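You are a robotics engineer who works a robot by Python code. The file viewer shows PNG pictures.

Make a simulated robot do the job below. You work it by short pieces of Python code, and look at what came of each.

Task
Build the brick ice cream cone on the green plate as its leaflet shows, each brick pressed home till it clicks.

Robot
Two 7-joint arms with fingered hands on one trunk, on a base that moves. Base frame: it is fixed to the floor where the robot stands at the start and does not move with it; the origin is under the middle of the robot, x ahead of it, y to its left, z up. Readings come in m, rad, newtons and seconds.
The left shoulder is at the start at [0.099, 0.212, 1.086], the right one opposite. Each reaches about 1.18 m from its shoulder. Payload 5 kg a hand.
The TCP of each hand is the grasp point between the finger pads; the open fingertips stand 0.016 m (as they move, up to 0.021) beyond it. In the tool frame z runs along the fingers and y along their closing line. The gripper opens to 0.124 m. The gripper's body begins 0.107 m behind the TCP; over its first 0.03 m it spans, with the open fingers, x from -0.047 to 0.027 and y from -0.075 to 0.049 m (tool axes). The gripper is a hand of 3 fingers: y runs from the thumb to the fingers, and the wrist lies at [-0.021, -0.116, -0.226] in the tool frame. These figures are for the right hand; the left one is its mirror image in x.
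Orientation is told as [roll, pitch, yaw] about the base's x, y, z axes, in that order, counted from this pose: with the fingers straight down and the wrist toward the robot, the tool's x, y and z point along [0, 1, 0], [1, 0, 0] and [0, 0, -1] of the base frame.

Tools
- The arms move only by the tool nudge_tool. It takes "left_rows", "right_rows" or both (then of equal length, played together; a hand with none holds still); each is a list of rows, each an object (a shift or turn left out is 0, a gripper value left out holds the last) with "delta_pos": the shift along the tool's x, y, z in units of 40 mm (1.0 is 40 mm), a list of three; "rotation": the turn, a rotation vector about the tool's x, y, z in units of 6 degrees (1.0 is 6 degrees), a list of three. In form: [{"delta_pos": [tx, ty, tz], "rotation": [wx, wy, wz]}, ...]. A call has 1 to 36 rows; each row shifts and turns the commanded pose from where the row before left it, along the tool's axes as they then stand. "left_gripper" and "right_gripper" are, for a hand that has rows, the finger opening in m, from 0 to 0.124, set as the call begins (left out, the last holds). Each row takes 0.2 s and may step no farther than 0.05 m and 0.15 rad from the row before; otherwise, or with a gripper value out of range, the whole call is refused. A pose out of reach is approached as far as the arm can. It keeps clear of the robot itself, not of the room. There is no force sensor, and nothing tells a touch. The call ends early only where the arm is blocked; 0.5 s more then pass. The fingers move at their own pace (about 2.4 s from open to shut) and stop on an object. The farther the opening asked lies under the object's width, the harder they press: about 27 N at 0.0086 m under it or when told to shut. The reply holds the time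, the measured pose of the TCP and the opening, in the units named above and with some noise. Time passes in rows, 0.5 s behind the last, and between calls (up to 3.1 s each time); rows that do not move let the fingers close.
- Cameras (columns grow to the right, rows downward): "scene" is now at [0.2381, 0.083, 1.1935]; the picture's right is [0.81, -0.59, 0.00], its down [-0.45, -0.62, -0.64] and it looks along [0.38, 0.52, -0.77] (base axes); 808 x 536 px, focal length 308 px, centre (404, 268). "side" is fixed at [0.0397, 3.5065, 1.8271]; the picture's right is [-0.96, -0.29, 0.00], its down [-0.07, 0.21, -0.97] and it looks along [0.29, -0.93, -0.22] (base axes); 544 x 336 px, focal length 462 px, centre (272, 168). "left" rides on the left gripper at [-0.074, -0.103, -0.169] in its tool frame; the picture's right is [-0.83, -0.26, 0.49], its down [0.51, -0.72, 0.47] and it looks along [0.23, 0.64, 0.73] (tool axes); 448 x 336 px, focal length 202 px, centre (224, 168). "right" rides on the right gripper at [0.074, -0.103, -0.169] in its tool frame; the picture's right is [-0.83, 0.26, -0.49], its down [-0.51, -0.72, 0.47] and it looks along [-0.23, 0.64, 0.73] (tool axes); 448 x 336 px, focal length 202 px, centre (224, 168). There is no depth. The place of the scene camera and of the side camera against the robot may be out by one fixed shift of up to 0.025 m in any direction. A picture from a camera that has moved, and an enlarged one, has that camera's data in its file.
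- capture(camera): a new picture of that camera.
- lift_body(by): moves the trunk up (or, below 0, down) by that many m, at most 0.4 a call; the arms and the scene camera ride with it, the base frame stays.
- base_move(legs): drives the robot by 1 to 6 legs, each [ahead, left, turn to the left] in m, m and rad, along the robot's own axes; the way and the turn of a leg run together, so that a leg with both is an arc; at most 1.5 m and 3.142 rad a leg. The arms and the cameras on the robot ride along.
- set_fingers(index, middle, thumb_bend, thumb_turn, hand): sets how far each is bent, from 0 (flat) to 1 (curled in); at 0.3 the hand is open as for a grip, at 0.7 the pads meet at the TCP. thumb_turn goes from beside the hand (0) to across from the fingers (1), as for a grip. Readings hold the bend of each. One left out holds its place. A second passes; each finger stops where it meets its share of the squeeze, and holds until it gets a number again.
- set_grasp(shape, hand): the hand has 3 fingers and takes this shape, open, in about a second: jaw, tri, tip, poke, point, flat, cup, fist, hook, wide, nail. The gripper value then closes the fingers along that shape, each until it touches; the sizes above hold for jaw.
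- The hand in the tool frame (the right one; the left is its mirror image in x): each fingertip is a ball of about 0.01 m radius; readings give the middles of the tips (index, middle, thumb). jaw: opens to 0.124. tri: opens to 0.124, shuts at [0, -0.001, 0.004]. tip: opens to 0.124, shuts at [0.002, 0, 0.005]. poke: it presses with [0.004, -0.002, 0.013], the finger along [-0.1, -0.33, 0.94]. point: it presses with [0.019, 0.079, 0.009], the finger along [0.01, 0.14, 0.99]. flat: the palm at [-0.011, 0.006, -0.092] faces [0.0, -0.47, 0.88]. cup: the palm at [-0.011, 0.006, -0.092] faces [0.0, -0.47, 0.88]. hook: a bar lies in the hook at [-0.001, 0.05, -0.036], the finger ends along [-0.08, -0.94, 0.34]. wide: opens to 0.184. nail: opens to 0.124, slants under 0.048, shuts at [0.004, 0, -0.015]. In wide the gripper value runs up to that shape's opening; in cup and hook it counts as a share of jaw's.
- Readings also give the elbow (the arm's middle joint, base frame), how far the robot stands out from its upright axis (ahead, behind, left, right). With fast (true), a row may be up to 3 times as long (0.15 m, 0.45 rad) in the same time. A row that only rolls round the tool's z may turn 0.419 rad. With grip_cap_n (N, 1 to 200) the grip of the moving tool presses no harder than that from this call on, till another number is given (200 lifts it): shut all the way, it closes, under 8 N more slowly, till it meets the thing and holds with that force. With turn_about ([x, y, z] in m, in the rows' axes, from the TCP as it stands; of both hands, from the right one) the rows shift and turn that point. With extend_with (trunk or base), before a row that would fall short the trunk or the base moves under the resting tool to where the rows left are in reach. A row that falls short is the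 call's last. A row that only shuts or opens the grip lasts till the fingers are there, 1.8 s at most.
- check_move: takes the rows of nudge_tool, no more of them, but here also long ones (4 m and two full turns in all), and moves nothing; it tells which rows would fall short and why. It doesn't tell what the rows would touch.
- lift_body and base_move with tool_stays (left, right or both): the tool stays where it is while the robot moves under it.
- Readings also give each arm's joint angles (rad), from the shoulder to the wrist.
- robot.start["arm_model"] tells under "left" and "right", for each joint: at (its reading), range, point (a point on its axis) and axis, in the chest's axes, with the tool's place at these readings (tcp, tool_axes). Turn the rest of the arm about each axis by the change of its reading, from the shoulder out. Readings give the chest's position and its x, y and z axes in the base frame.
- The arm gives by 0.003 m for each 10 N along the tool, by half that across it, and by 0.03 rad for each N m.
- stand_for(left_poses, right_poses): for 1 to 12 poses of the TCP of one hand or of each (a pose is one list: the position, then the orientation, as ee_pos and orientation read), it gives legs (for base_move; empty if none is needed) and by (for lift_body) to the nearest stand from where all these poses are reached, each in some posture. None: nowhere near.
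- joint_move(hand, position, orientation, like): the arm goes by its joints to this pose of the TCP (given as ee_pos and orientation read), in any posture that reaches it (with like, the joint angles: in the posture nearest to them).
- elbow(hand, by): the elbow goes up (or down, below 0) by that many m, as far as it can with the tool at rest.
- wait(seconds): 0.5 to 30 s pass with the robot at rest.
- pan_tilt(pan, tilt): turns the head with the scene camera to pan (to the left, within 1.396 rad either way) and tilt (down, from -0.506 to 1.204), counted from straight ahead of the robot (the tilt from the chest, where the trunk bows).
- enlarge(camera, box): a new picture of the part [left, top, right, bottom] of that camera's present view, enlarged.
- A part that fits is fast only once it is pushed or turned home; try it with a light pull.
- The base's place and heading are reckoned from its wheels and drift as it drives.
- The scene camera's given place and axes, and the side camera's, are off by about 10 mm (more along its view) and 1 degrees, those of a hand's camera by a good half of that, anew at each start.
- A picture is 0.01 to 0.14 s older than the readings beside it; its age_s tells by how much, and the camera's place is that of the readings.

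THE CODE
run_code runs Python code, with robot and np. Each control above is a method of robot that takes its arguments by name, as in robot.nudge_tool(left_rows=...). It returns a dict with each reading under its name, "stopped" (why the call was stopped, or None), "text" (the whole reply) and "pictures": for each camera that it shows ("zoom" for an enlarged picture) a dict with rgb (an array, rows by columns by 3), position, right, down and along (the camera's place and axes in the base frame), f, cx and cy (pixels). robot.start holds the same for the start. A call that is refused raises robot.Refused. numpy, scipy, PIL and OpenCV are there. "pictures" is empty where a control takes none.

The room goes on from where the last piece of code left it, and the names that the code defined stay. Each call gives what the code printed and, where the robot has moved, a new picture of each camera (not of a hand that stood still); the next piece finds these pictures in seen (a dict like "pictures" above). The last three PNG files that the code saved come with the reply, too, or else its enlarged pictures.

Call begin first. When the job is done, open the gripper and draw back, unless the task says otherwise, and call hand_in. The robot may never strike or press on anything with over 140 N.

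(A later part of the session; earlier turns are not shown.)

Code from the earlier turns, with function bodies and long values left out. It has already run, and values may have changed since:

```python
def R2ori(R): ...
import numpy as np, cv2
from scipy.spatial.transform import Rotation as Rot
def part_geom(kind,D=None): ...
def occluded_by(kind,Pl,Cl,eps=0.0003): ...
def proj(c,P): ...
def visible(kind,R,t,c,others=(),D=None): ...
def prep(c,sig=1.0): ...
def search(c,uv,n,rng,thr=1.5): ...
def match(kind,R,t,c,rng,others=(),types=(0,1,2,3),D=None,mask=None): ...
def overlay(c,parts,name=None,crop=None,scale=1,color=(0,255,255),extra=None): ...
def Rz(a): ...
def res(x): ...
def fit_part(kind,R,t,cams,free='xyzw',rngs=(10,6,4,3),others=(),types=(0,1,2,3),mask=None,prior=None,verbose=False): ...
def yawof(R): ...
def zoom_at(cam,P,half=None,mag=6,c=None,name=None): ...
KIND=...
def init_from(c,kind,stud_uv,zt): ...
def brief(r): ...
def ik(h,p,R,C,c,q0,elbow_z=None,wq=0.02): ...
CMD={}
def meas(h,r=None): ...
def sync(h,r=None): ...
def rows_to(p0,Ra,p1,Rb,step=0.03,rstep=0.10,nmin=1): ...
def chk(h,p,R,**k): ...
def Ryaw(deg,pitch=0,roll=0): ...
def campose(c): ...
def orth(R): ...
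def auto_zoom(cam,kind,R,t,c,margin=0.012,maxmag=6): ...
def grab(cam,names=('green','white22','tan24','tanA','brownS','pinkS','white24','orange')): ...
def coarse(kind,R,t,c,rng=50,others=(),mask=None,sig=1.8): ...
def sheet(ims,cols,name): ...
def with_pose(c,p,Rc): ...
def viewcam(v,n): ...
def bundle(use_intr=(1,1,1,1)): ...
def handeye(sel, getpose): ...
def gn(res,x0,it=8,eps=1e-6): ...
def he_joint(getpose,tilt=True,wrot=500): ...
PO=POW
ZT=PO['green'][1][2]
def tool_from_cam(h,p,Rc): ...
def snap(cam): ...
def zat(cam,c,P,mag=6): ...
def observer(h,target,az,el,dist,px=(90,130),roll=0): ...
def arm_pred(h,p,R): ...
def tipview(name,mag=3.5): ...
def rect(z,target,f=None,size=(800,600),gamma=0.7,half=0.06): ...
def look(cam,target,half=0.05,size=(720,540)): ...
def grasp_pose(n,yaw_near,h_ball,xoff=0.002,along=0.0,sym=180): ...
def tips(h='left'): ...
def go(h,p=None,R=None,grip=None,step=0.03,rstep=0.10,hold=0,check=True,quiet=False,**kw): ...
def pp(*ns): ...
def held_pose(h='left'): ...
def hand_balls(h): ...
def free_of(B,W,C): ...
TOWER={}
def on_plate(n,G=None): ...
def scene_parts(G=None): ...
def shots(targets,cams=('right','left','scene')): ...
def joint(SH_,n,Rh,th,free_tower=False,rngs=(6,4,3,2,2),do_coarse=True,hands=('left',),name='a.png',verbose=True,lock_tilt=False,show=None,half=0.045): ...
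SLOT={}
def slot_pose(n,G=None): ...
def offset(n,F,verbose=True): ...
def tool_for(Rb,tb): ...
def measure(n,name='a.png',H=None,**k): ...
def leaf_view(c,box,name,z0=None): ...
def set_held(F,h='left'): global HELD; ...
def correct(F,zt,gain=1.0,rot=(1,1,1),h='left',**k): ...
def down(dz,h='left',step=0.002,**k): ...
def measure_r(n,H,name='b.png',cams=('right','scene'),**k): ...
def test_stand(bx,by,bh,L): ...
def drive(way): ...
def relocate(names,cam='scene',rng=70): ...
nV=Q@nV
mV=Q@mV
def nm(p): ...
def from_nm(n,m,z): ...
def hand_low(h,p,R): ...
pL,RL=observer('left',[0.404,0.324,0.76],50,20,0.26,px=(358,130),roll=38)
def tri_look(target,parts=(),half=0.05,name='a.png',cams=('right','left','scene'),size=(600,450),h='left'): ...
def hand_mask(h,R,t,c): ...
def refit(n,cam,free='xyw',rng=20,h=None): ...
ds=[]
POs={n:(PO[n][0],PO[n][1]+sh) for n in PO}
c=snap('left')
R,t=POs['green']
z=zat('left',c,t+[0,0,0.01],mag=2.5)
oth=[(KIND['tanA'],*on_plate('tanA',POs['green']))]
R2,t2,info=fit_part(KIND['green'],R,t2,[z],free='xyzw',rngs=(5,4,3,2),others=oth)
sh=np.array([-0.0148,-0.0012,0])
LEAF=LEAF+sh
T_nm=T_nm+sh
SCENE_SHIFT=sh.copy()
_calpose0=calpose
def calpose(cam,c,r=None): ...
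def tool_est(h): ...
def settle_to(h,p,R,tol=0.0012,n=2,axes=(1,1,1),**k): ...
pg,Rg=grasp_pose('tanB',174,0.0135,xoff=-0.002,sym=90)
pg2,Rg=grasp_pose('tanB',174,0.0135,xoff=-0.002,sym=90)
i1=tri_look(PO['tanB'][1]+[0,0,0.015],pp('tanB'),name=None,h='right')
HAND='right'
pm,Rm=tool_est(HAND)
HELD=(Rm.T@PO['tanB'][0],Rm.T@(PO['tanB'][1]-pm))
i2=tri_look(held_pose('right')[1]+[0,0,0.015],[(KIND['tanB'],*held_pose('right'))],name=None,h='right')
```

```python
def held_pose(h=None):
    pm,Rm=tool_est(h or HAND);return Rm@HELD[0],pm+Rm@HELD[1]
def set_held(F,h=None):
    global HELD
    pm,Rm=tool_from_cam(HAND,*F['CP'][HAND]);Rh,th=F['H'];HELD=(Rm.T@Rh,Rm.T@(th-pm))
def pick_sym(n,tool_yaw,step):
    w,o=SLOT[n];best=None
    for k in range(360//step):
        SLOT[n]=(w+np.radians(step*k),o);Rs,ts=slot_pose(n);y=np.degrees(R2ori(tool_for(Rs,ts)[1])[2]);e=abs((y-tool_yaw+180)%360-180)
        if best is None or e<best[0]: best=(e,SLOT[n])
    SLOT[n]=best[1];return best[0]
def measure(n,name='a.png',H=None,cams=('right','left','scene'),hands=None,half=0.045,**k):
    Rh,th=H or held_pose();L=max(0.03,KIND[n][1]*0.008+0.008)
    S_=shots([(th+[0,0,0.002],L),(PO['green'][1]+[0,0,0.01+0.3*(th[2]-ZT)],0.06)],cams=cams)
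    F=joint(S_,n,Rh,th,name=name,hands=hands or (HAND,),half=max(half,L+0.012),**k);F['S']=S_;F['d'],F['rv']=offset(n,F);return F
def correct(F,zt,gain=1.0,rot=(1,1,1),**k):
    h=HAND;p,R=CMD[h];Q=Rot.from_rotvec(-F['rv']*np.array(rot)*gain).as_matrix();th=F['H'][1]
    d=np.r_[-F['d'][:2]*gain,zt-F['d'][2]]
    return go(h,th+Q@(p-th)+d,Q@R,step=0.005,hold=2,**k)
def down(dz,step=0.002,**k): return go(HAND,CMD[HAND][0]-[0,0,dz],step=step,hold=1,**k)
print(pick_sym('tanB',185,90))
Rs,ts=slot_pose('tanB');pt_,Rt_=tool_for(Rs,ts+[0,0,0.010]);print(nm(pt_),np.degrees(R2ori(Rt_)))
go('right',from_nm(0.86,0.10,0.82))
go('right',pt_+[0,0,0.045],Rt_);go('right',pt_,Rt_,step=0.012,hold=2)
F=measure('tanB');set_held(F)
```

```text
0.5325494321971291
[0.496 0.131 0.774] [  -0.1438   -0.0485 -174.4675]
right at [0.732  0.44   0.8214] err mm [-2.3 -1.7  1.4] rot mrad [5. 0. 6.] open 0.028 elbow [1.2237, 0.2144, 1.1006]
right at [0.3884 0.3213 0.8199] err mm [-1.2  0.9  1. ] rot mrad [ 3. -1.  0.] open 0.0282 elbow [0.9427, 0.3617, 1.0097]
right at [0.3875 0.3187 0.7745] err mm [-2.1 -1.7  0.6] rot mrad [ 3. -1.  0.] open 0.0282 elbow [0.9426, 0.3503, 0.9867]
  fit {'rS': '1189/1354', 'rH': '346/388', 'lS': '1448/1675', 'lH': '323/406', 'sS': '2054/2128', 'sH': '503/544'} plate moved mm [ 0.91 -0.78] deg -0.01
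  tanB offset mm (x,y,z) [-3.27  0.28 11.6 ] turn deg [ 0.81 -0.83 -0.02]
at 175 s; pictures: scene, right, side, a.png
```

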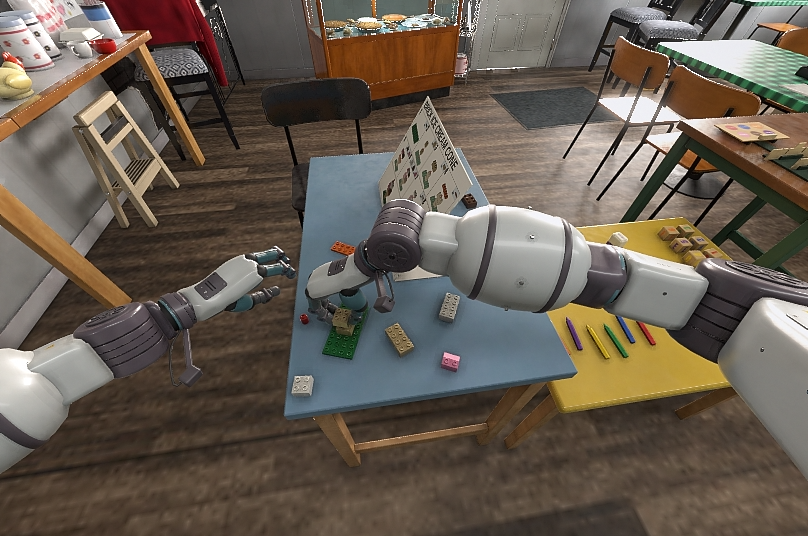

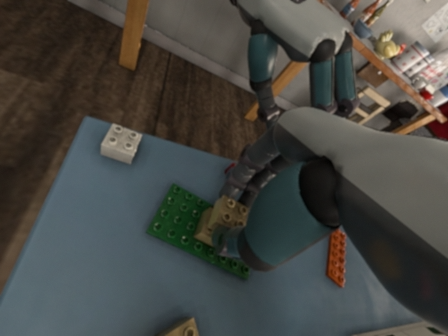

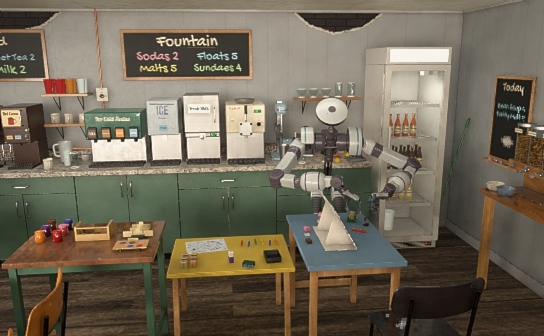

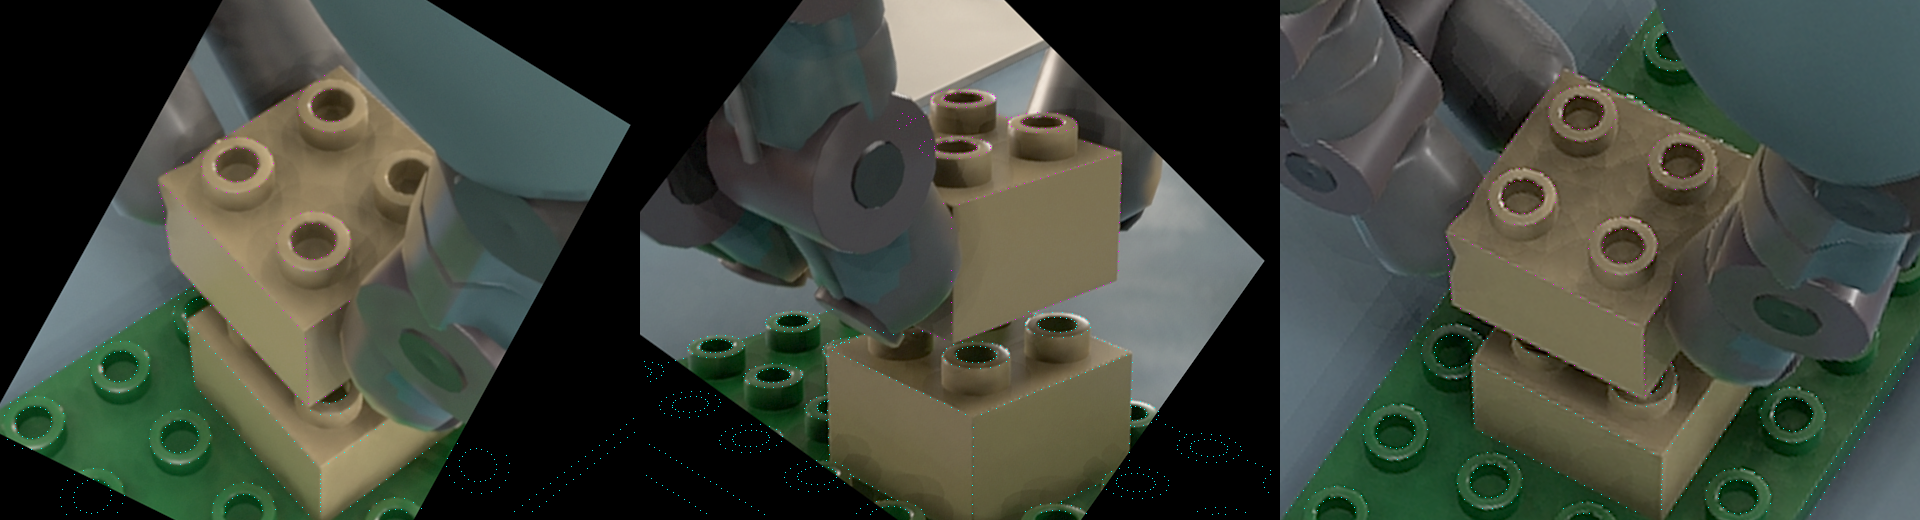

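```python
def align(n,F,name='a.png',**k):
    PO['green']=F['G']
    for i in range(7):
        lat=np.linalg.norm(F['d'][:2]);ang=np.abs(F['rv']).max();L=max(KIND[n][1],2)*0.008
        if KIND[n][0]=='round': F['rv'][2]=0;ang=np.abs(F['rv']).max()
        if lat<0.0006 and ang*L<0.0003 and F['d'][2]<0.0058: break
        big=lat>0.0015 or ang*L>0.0006
        correct(F,0.0072 if big else 0.0052,gain=1.0 if big else 0.85,rot=(1,1,1) if ang*L>0.0002 else (0,0,0),quiet=True)
        F=measure(n,name=name,**k);set_held(F)
    return F
def seat(n,F,name='a.png',**k):
    for i in range(4):
        if KIND[n][0]=='round': F['rv'][2]=0
        if F['d'][2]<0.0035 and np.linalg.norm(F['d'][:2])<0.0003: print('  seated');break
        if np.linalg.norm(F['d'][:2])>0.0016: print('  too far off');break
        correct(F,max(F['d'][2]-0.0018,0.0026) if F['d'][2]>0.0036 else F['d'][2]-0.001,gain=0.8,rot=(0,0,0))
        F=measure(n,name=name,**k);set_held(F)
    return F
F=align('tanB',F);F=seat('tanB',F)
```

```text
fit {'rS': '1132/1272', 'rH': '359/398', 'lS': '1357/1582', 'lH': '332/424', 'sS': '1946/2020', 'sH': '506/552'} plate moved mm [-0.23  0.38] deg -0.01
  tanB offset mm (x,y,z) [ 1.13 -0.42  6.74] turn deg [-0.08 -0.23 -0.01]
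  fit {'rS': '1157/1278', 'rH': '350/386', 'lS': '1408/1583', 'lH': '326/424', 'sS': '1927/1998', 'sH': '507/548'} plate moved mm [-0.19  0.29] deg -0.02
  tanB offset mm (x,y,z) [ 0.05 -0.83  5.43] turn deg [-0.1  -0.3   0.02]
  fit {'rS': '1126/1256', 'rH': '359/398', 'lS': '1350/1575', 'lH': '339/418', 'sS': '1907/2006', 'sH': '509/554'} plate moved mm [0.02 0.61] deg -0.01
  tanB offset mm (x,y,z) [ 0.13 -0.75  4.53] turn deg [-0.03 -0.25  0.02]
  fit {'rS': '1136/1267', 'rH': '348/386', 'lS': '1406/1606', 'lH': '327/408', 'sS': '1929/2012', 'sH': '510/552'} plate moved mm [-0.2   0.62] deg -0.01
  tanB offset mm (x,y,z) [-0.24  0.55  5.95] turn deg [-0.07 -0.25  0.03]
  fit {'rS': '1119/1263', 'rH': '368/408', 'lS': '1348/1576', 'lH': '334/422', 'sS': '1934/2030', 'sH': '517/558'} plate moved mm [0.18 0.19] deg -0.02
  tanB offset mm (x,y,z) [-0.29  0.61  4.89] turn deg [-0.09 -0.22  0.04]
  fit {'rS': '1138/1274', 'rH': '355/390', 'lS': '1376/1588', 'lH': '337/428', 'sS': '1934/2010', 'sH': '516/552'} plate moved mm [-0.04  0.53] deg -0.03
  tanB offset mm (x,y,z) [ 0.03 -0.46  4.87] turn deg [-0.09 -0.24  0.04]
right at [0.391  0.3202 0.7665] err mm [-1.4 -1.2  0.4] rot mrad [ 1. -6. -0.] open 0.0282 elbow [0.9504, 0.3481, 0.9834]
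  fit {'rS': '1109/1256', 'rH': '373/406', 'lS': '1308/1524', 'lH': '334/426', 'sS': '1940/2018', 'sH': '514/554'} plate moved mm [0.41 0.24] deg 0.07
  tanB offset mm (x,y,z) [-0.04  0.08  3.64] turn deg [-0.04 -0.21 -0.1 ]
right at [0.391  0.3202 0.7662] err mm [-1.4 -1.2  1.1] rot mrad [ 1. -6. -0.] open 0.0282 elbow [0.9504, 0.3481, 0.9834]
  fit {'rS': '1114/1251', 'rH': '374/406', 'lS': '1343/1553', 'lH': '333/426', 'sS': '1933/2018', 'sH': '513/554'} plate moved mm [0.44 0.25] deg 0.05
  tanB offset mm (x,y,z) [-0.06  0.09  3.43] turn deg [ 0.06 -0.18 -0.07]
  seated
at 180 s; pictures: scene, right, side, a.png
```

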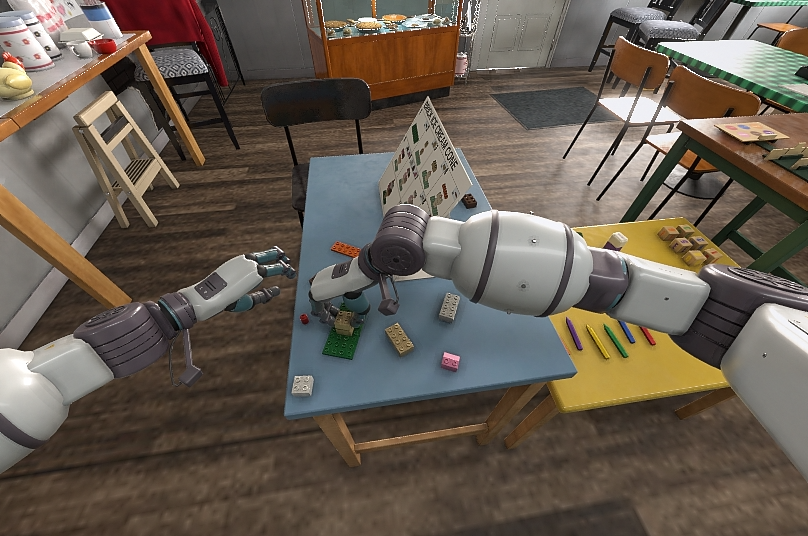

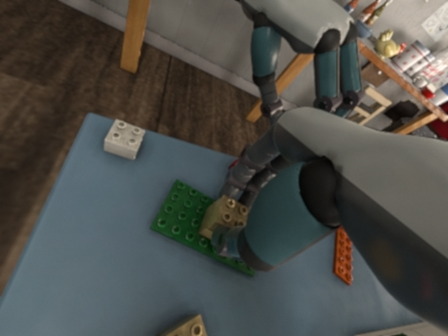

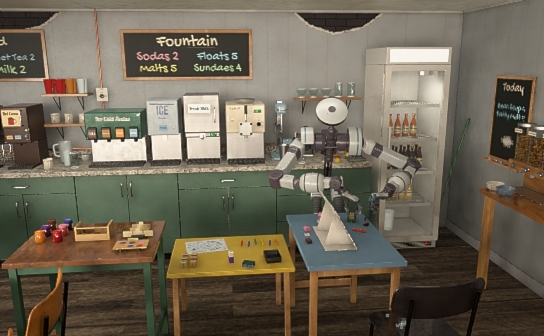

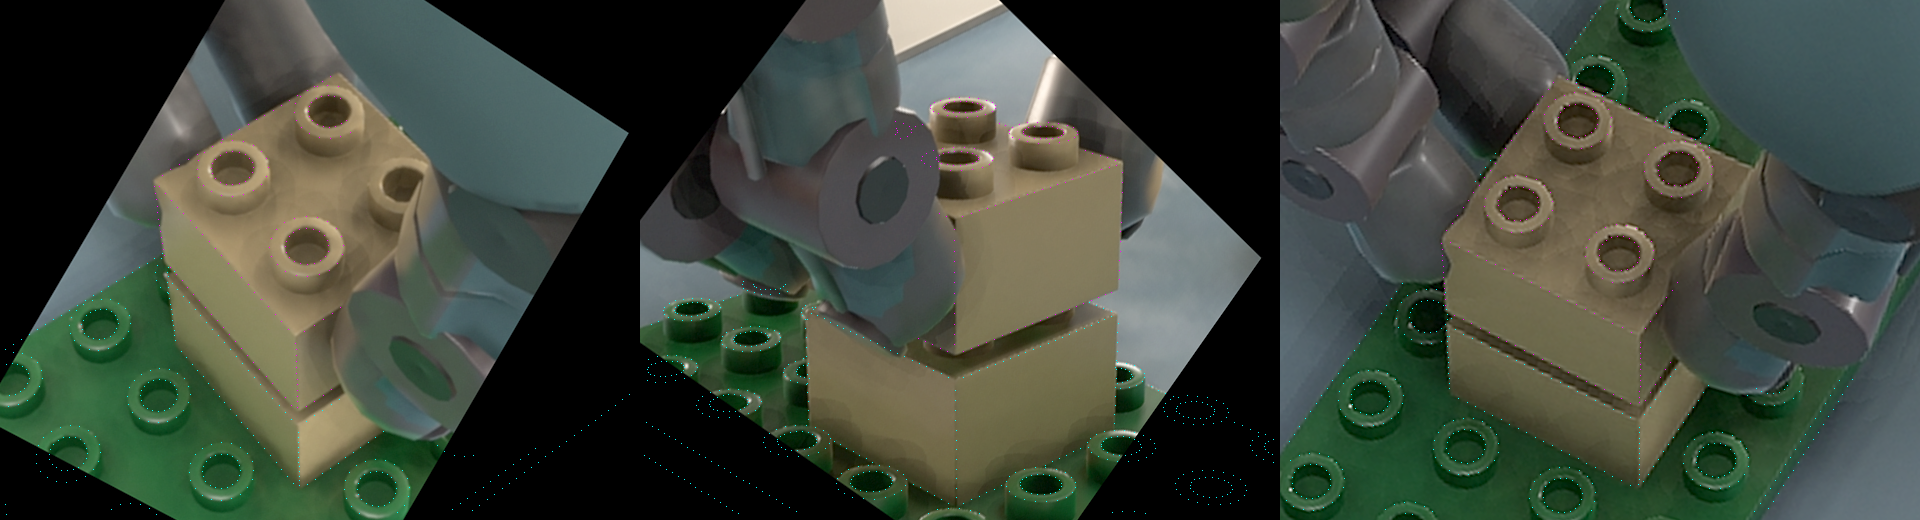

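```python
def give(): return (tool_est(HAND)[0][2]-CMD[HAND][0][2])
def press_grip(n,F,maxgive=0.011,dz=0.002,name='a.png',**k):
    z0=HELD[1][2]
    for i in range(10):
        down(dz,quiet=True);F=measure(n,name=name,verbose=False,**k);set_held(F);gv=give()
        print('   give %.1f mm, slip %.1f mm, plate'%(gv*1000,(z0-HELD[1][2])*1000),((F['G'][1]-PO['green'][1])[:2]*1000).round(1))
        if gv>maxgive or z0-HELD[1][2]>0.004 or np.abs(F['rv'][:2]).max()>0.06: break
        if F['d'][2]<0.00015 and gv>0.007: break
    return F
F=press_grip('tanB',F)
```

```text
tanB offset mm (x,y,z) [-0.07  0.09  3.14] turn deg [ 0.02 -0.16 -0.16]
   give 2.5 mm, slip 0.4 mm, plate [-0.4  0.8]
  tanB offset mm (x,y,z) [-0.08  0.08  2.92] turn deg [ 0.11 -0.35  0.17]
   give 4.1 mm, slip 0.4 mm, plate [-0.3  0.5]
  tanB offset mm (x,y,z) [-0.08  0.16  1.69] turn deg [ 0.3  -0.36  0.13]
   give 5.1 mm, slip 0.4 mm, plate [-0.2  0.4]
  tanB offset mm (x,y,z) [-0.38  0.45 -0.24] turn deg [0.48 0.31 0.15]
   give 5.7 mm, slip 0.0 mm, plate [-1.  -0.7]
  tanB offset mm (x,y,z) [-0.12  0.18  0.02] turn deg [0.12 0.06 0.22]
   give 7.5 mm, slip 0.5 mm, plate [-0.1  0.6]
at 183 s; pictures: scene, right, side, a.png
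```

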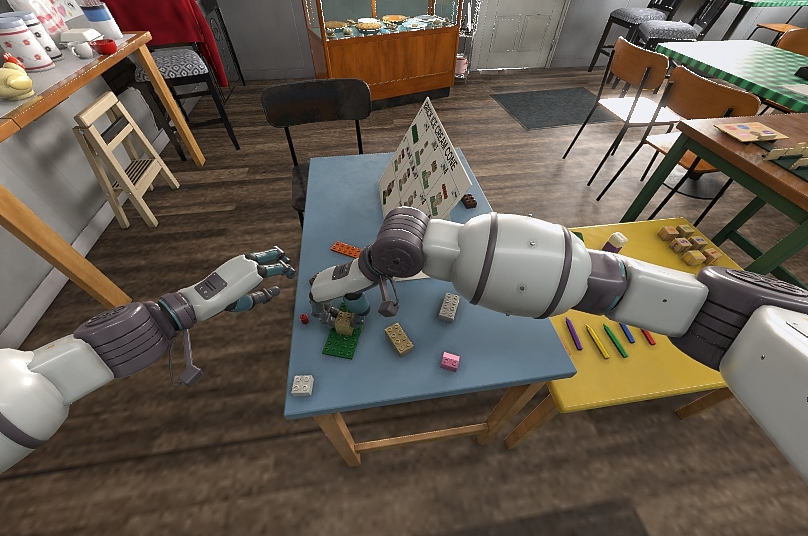

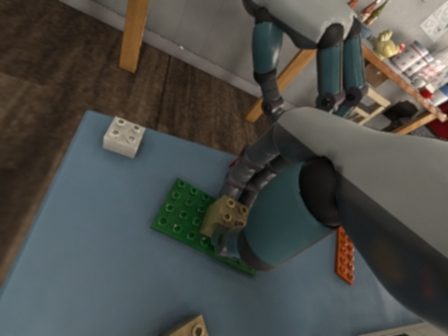

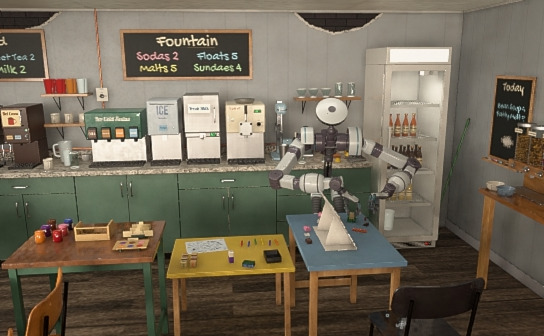

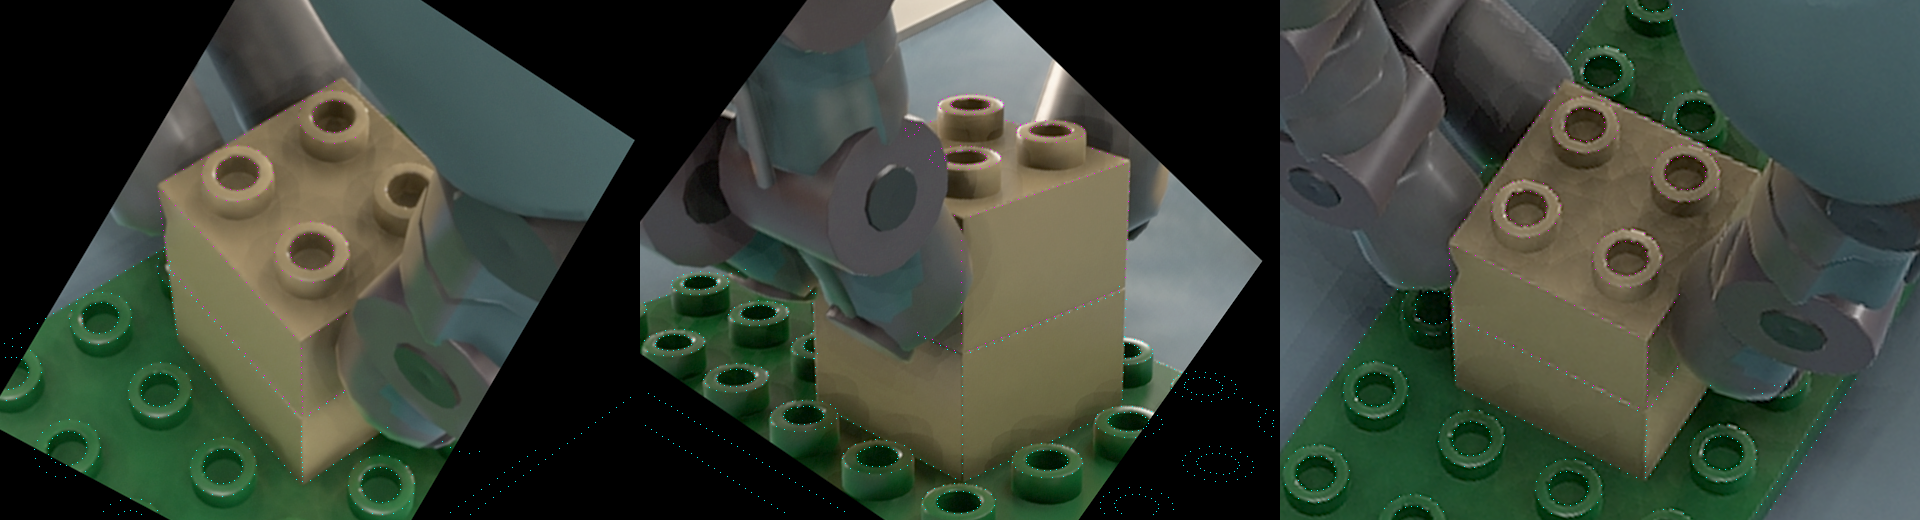

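```python
def release(opening=0.05,up=0.05):
    p=CMD[HAND][0].copy();p[2]=tool_est(HAND)[0][2]-0.0008
    go(HAND,p,step=0.004,hold=2,quiet=True)
    go(HAND,grip=opening,hold=3,quiet=True)
    go(HAND,CMD[HAND][0]+[0,0,up],step=0.012,hold=1)
down(0.003);print(give())
release()
F=measure('tanB',H=F['H']);PO['green']=F['G']
```

```text
right at [0.3897 0.3207 0.7631] err mm [-2.7 -0.7 11. ] rot mrad [ 2. -2. -1.] open 0.0279 elbow [0.948, 0.345, 0.9806]
0.010376778405564613
right at [0.3921 0.3207 0.8096] err mm [-0.3 -0.7 -2.1] rot mrad [ 4. -0.  2.] open 0.0502 elbow [0.9488, 0.3562, 1.0038]
  fit {'rS': '1374/1531', 'rH': '477/578', 'lS': '1555/1718', 'lH': '499/590', 'sS': '2463/2570', 'sH': '551/644'} plate moved mm [-0.43  0.57] deg 0.28
  tanB offset mm (x,y,z) [-0.1   0.17  0.03] turn deg [0.02 0.15 0.23]
at 188 s; pictures: scene, right, side, a.png
```

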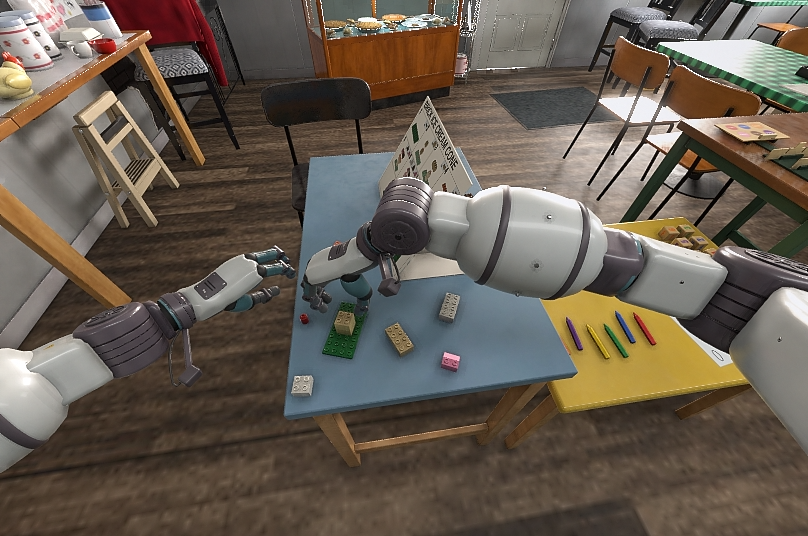

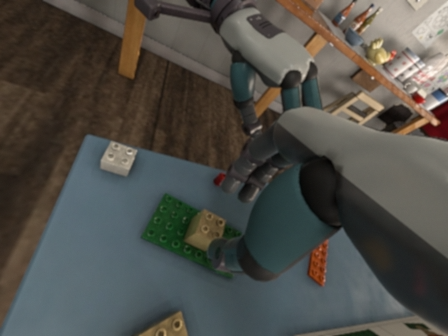

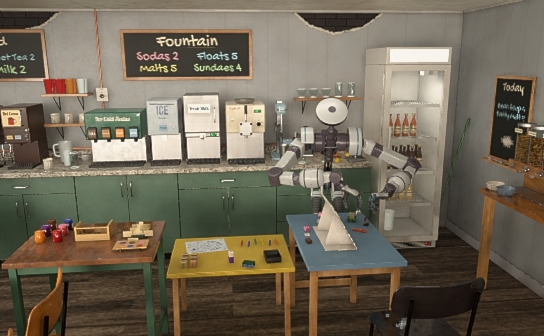

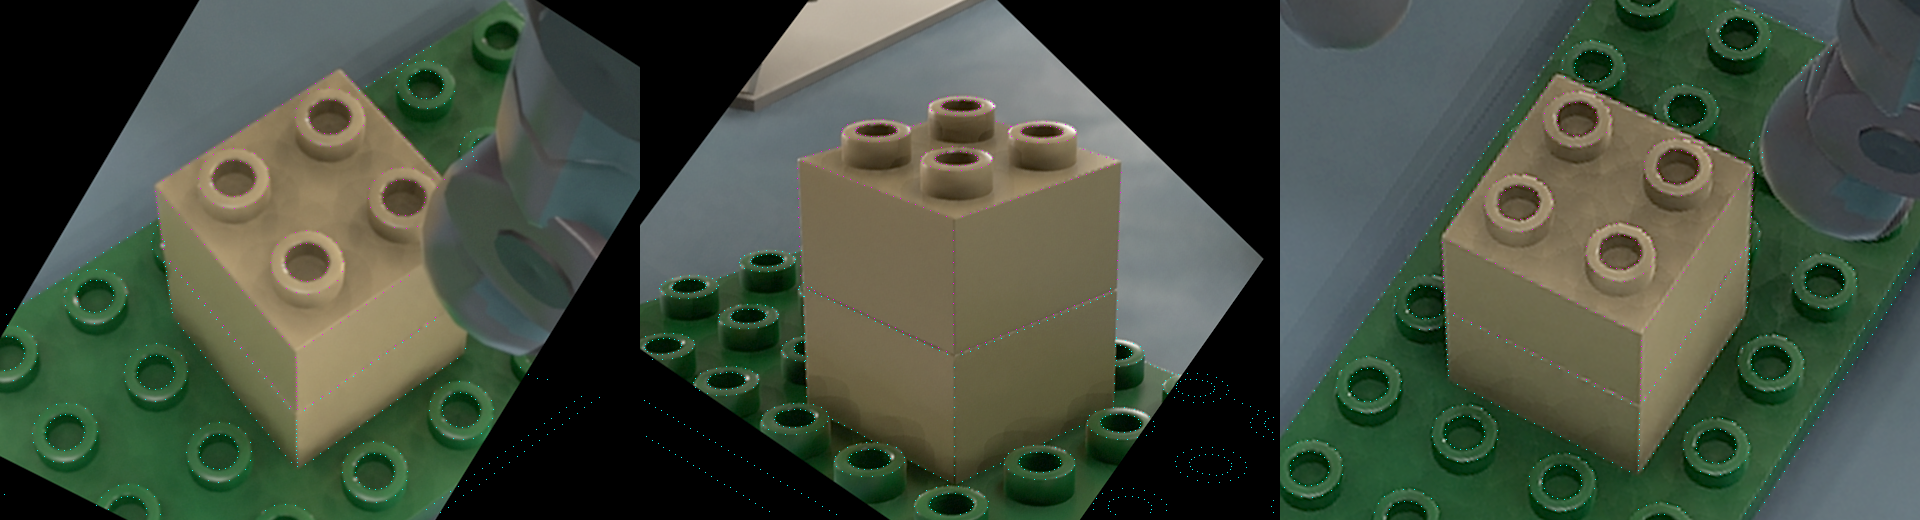

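```python
TOWER['tanB']=SLOT['tanB']
go('right',CMD['right'][0]+[0.0,-0.02,0.07]);go('right',from_nm(0.88,0.03,0.92),Ryaw(140))
def hover(n,h,yaw,hb,opening=0.049,sym=180,along=0.0,via=0.12,free='xyw'):
    global HAND
    HAND=h;xo=0.002 if h=='left' else -0.002
    pg,Rg=grasp_pose(n,yaw,hb,xoff=xo,sym=sym,along=along)
    if via: go(h,pg+[0,0,via],Rg,grip=opening)
    settle_to(h,pg+[0,0,0.024],Rg,step=0.02,n=1,grip=opening)
    R2,t2=refit(n,h,free=free);assert np.linalg.norm(t2-PO[n][1])<0.004
    PO[n]=(R2,t2);return grasp_pose(n,yaw,hb,xoff=xo,sym=sym,along=along)
def take(n,pg,Rg,grip=0.021,lift=0.04,cams=('right','left','scene')):
    global HELD
    h=HAND;go(h,CMD[h][0]+pg-tool_est(h)[0],Rg,step=0.008,hold=2);print('  off',((tool_est(h)[0]-pg)*1000).round(1))
    i1=tri_look(PO[n][1]+[0,0,0.015],pp(n),name=None,h=h,cams=cams,half=0.055)
    go(h,grip=grip,hold=3)
    pm,Rm=tool_est(h);HELD=(Rm.T@PO[n][0],Rm.T@(PO[n][1]-pm))
    go(h,CMD[h][0]+[0,0,lift],step=0.012,hold=1)
    i2=tri_look(held_pose()[1]+[0,0,0.015],[(KIND[n],*held_pose())],name=None,h=h,cams=cams,half=0.055);sheet(i1+i2,len(cams),'a.png')
go('left',pL+[0,0,0.10],RL);go('left',[0.36,0.30,0.90],Ryaw(47))
pg,Rg=hover('tan24','left',47,0.0135)
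tri_look(PO['tan24'][1]+[0,0,0.02],pp('tan24'),h='left',half=0.06);
```

```text
right at [0.3909 0.2996 0.8814] err mm [-1.5 -1.8 -0.3] rot mrad [ 5. -2. -0.] open 0.0502 elbow [0.9452, 0.3687, 1.0347]
right at [0.7803 0.3848 0.9224] err mm [-1.  -1.3  2.4] rot mrad [-1. -2.  4.] open 0.0502 elbow [1.2812, 0.1342, 1.1693]
left at [0.2453 0.3425 0.9101] err mm [ 1.9  0.7 -2. ] rot mrad [-6. -1.  3.] open 0.029 elbow [-0.0149, -0.2754, 1.0858]
left at [0.3631 0.3014 0.9003] err mm [3.1 1.4 0.3] rot mrad [-1.  4.  8.] open 0.0293 elbow [-0.0194, -0.1017, 1.113]
left at [0.5087 0.3265 0.8577] err mm [ 1.  1. -0.] rot mrad [-0.  1. -1.] open 0.047 elbow [0.0424, 0.022, 1.0464]
left at [0.5102 0.329  0.7633] err mm [2.5 3.5 1.6] rot mrad [-1.  2.  7.] open 0.047 elbow [0.0494, 0.0054, 1.0041]
   trimmed [-2.3 -3.9 -1. ] -> [-1.1 -0.7 -0.4]
  refit tan24 left [-0.1 -0.8  0. ] -0.01 [(366, 386, 0.33)]
at 201 s; pictures: scene, right, left, side, a.png
```

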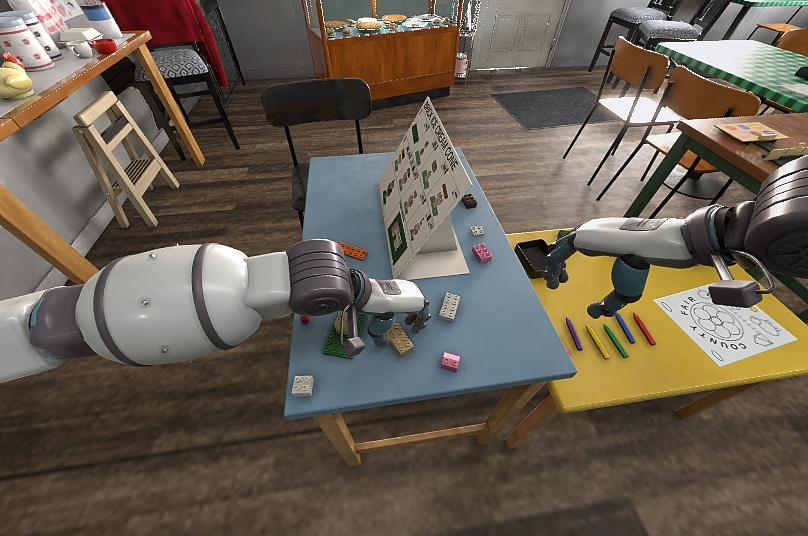

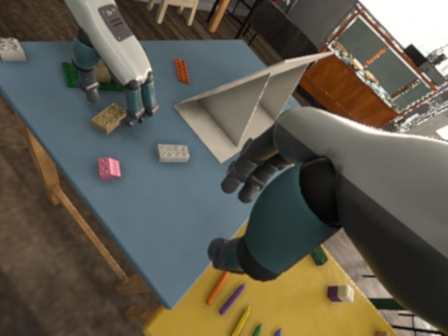

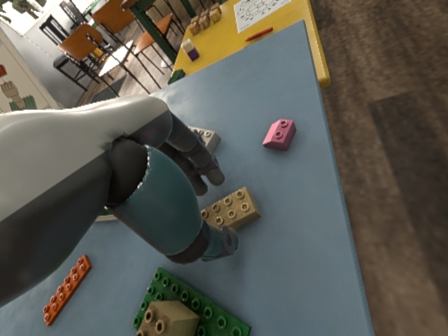

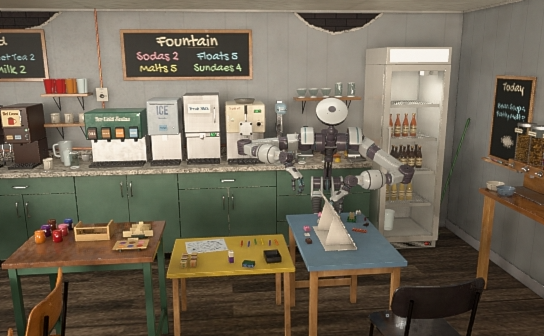

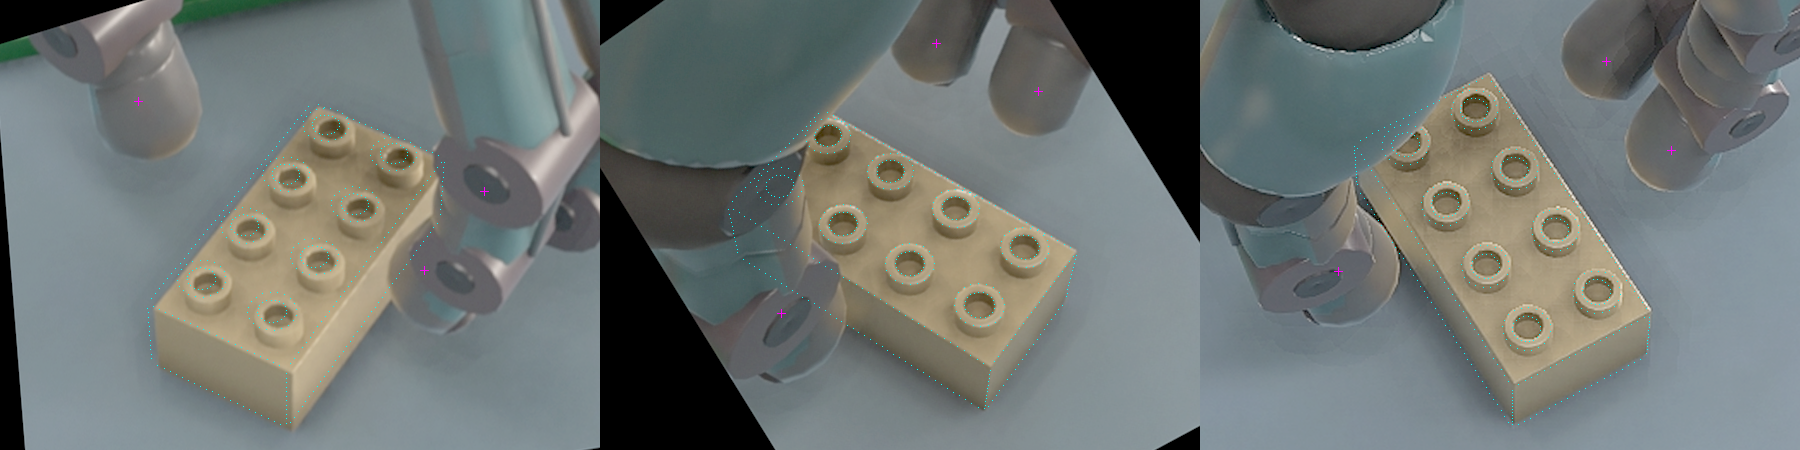

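```python
take('tan24',pg,Rg,lift=0.05)
print(pick_sym('tan24',5,180))
Rs,ts=slot_pose('tan24');pt_,Rt_=tool_for(Rs,ts+[0,0,0.010])
go('left',np.r_[CMD['left'][0][:2],pt_[2]+0.03]);go('left',pt_+[0,0,0.03],Rt_)
for az in(125,140,155):
    p,R=observer('right',ts+[0,0,0.005],az,22,0.27,px=(90,130),roll=-40);print(az,nm(p),np.degrees(R2ori(R)).round(0),arm_pred('right',p,R),[nm(x).tolist() for x in hand_low('right',p,R)[[0,3,4,6]]],chk('right',p,R)[:100])
```

```text
left at [0.5078 0.3238 0.736 ] err mm [ 1.3  2.4 -1.1] rot mrad [-1.  2.  7.] open 0.0491 elbow [0.0534, -0.002, 0.993]
  off [ 0.5 -0.7 -1.9]
left at [0.5079 0.3238 0.736 ] err mm [ 1.4  2.4 -1.1] rot mrad [-1.  2.  7.] open 0.028 elbow [0.0552, -0.0008, 0.9918]
left at [0.5086 0.3226 0.7874] err mm [2.1 1.2 0.3] rot mrad [-1.  2.  7.] open 0.0274 elbow [0.0475, 0.0068, 1.0145]
0.9372753650128232
left at [0.5089 0.3242 0.8202] err mm [ 2.4  2.8 -0.4] rot mrad [-1.  2.  7.] open 0.0273 elbow [0.043, 0.0144, 1.0282]
left at [0.3916 0.3213 0.8199] err mm [ 1.8  1.6 -0.7] rot mrad [5. 2. 4.] open 0.0273 elbow [0.0115, -0.0239, 1.0756]
125 [0.651 0.061 0.825] [-19. -38. 121.] err 0.00 margin 0.07 elbow [1.06 0.2  0.86] wrist [0.63 0.1  0.93] [[0.654, 0.041, 0.803], [0.544, -0.115, 0.87], [0.626, -0.17, 0.929], [0.664, 0.087, 0.844]] right hand would fall short: row 2, 3, 4, 5, 6, 7, 8 (row 2: joint 4 at its end (1 is at the shoulde
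140 [0.664 0.103 0.825] [-19. -38. 136.] err 0.00 margin 0.10 elbow [1.12 0.18 0.89] wrist [0.68 0.17 0.93] [[0.673, 0.085, 0.803], [0.607, -0.094, 0.87], [0.7, -0.127, 0.929], [0.671, 0.132, 0.844]] right hand would fall short: row 3, 4, 5, 6, 7 (row 3: joint 4 at its end (1 is at the shoulder); sh
155 [0.666 0.148 0.825] [-19. -38. 151.] err 0.00 margin 0.21 elbow [1.14 0.16 0.9 ] wrist [0.71 0.25 0.93] [[0.68, 0.132, 0.803], [0.661, -0.058, 0.87], [0.76, -0.065, 0.929], [0.665, 0.176, 0.844]] every row is in reach
right fingertips at the last pose, as now bent (base frame): [[0.504, 0.413, 0
at 208 s; pictures: scene, left, side, a.png
```

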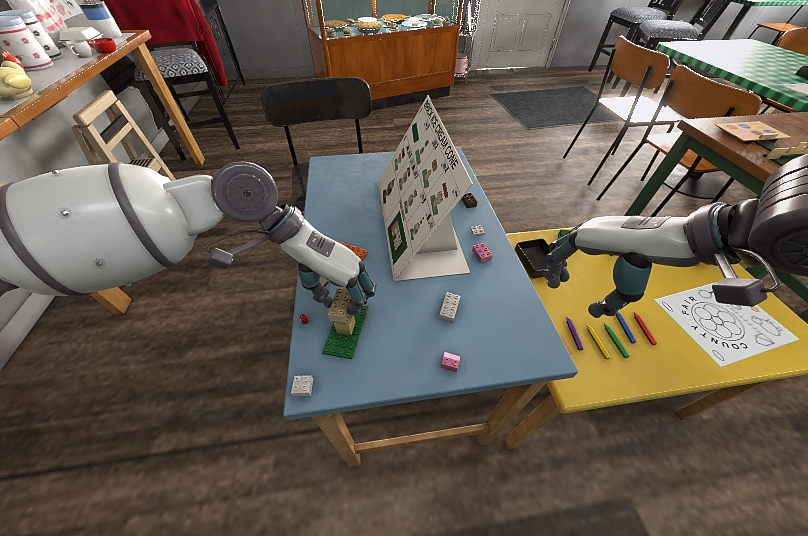

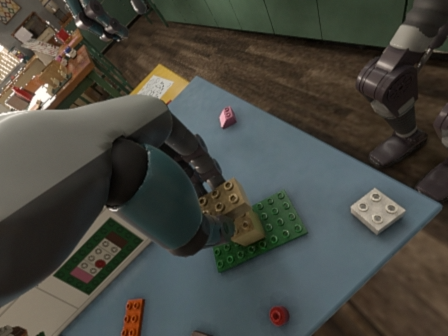

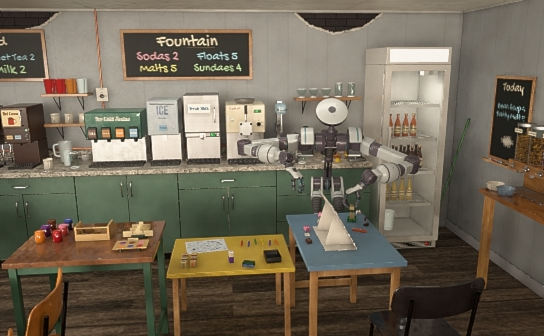

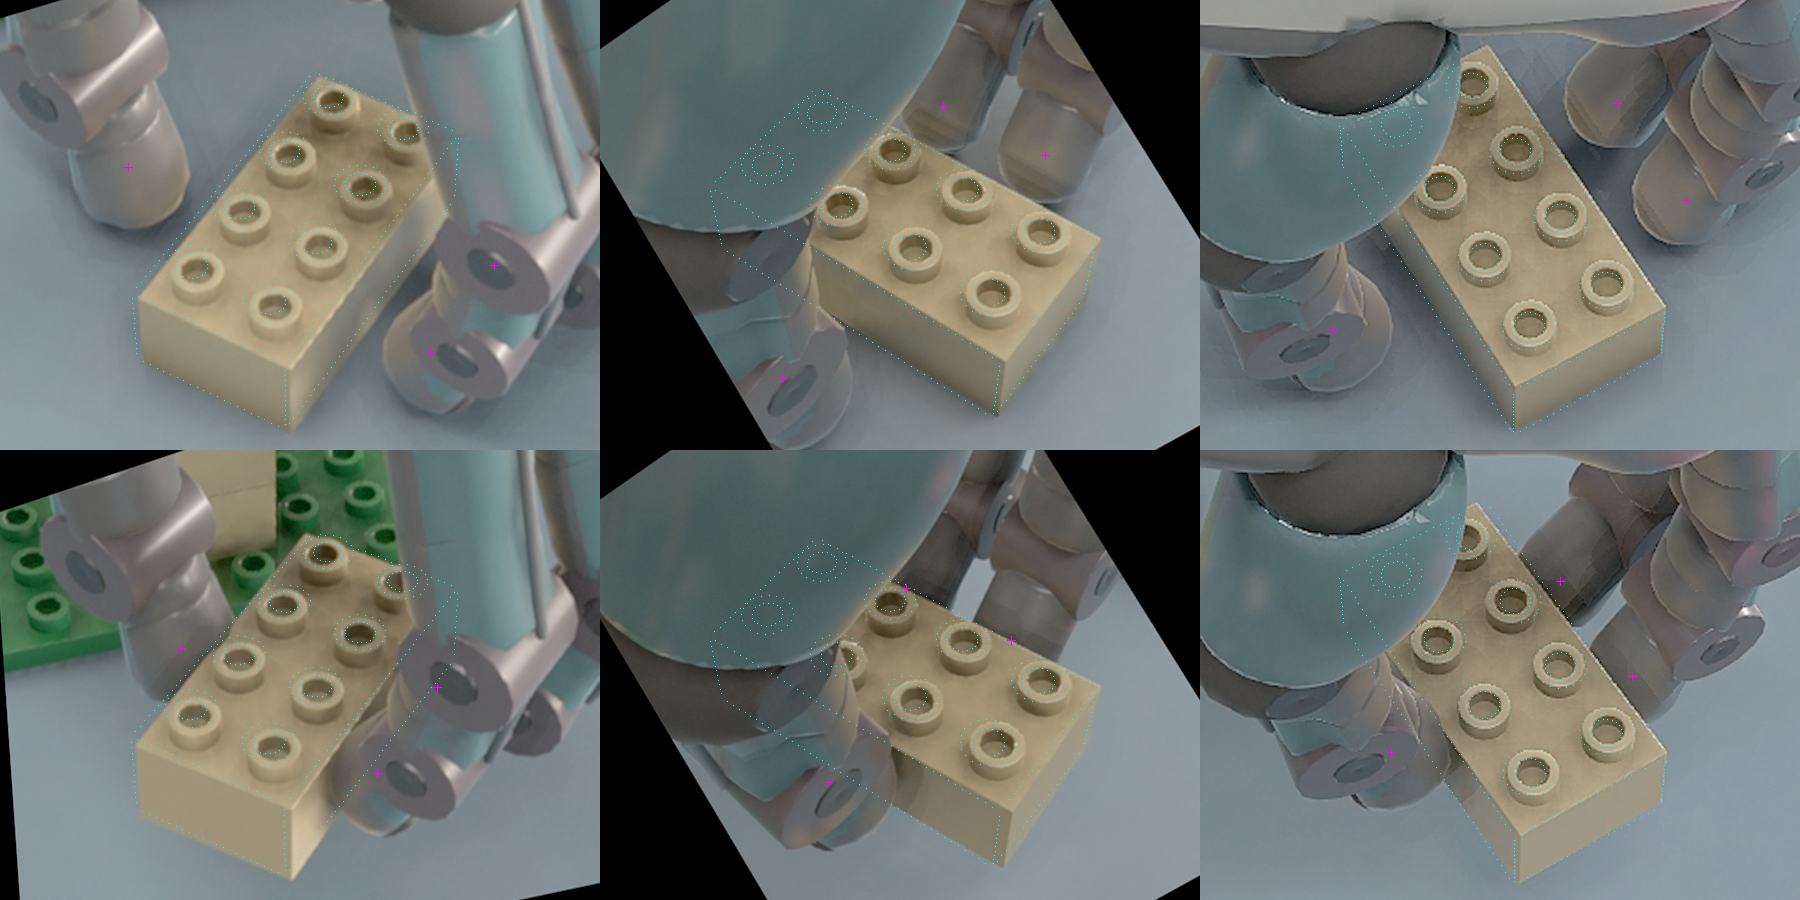

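```python
pR,RR_=observer('right',ts+[0,0,0.005],148,17,0.27,px=(90,130),roll=-42);print(nm(pR),arm_pred('right',pR,RR_),[nm(x).tolist() for x in hand_low('right',pR,RR_)])
go('right',from_nm(0.76,0.13,0.88),RR_,grip=0.03);go('right',pR,RR_)
go('left',pt_,Rt_,step=0.012,hold=2)
F=measure('tan24');set_held(F)
F=align('tan24',F);F=seat('tan24',F)
```

```text
[0.668 0.124 0.821] err 0.00 margin 0.17 elbow [1.14 0.13 0.87] wrist [0.71 0.2  0.9 ] [[0.68, 0.109, 0.797], [0.688, 0.072, 0.808], [0.694, 0.028, 0.835], [0.641, -0.083, 0.848], [0.74, -0.107, 0.902], [0.648, 0.143, 0.836], [0.671, 0.151, 0.842]]
right at [0.627  0.429  0.8805] err mm [-3.8  1.   0.5] rot mrad [ 5. -2.  2.] open 0.0296 elbow [1.2249, 0.1701, 1.0152]
right at [0.5463 0.3825 0.8229] err mm [-2.6 -2.1  1.7] rot mrad [ 6. -2.  2.] open 0.0296 elbow [1.1498, 0.1827, 0.9226]
left at [0.3924 0.3216 0.7903] err mm [ 2.6  1.9 -0.3] rot mrad [-2.  3.  6.] open 0.0272 elbow [0.0124, -0.0252, 1.061]
  fit {'rS': '1322/1766', 'rH': '449/574', 'lS': '1287/1602', 'lH': '563/584', 'sS': '1917/2022', 'sH': '902/1020'} plate moved mm [0.5  0.62] deg -0.06
  tan24 offset mm (x,y,z) [1.84 0.88 9.39] turn deg [0.21 0.68 2.52]
  fit {'rS': '1336/1733', 'rH': '427/544', 'lS': '1270/1515', 'lH': '545/568', 'sS': '1888/1989', 'sH': '860/1016'} plate moved mm [ 0.2  -0.16] deg 0.04
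  tan24 offset mm (x,y,z) [-0.22  0.43  7.07] turn deg [-0.03  0.04 -0.01]
  fit {'rS': '1329/1716', 'rH': '433/562', 'lS': '1265/1496', 'lH': '565/582', 'sS': '1805/1922', 'sH': '855/1020'} plate moved mm [-0.16  0.01] deg -0.00
  tan24 offset mm (x,y,z) [ 0.09 -0.55  4.96] turn deg [-0.07  0.07  0.07]
left at [0.3912 0.3214 0.7853] err mm [3.5 2.3 0.6] rot mrad [0. 4. 6.] open 0.0272 elbow [0.0154, -0.0252, 1.0578]
  fit {'rS': '1374/1735', 'rH': '433/560', 'lS': '1282/1503', 'lH': '560/578', 'sS': '1805/1924', 'sH': '853/1018'} plate moved mm [0.02 0.28] deg -0.20
  tan24 offset mm (x,y,z) [-0.02  0.12  3.78] turn deg [-0.14  0.03  0.24]
left at [0.3902 0.3208 0.7848] err mm [2.5 1.8 1.3] rot mrad [0. 4. 6.] open 0.0272 elbow [0.0154, -0.0252, 1.0578]
  fit {'rS': '1373/1731', 'rH': '442/550', 'lS': '1226/1476', 'lH': '563/586', 'sS': '1809/1930', 'sH': '858/1008'} plate moved mm [ 0.19 -0.3 ] deg -0.28
  tan24 offset mm (x,y,z) [-0.04  0.11  3.45] turn deg [0.05 0.1  0.23]
  seated
at 216 s; pictures: scene, right, left, side, a.png
```

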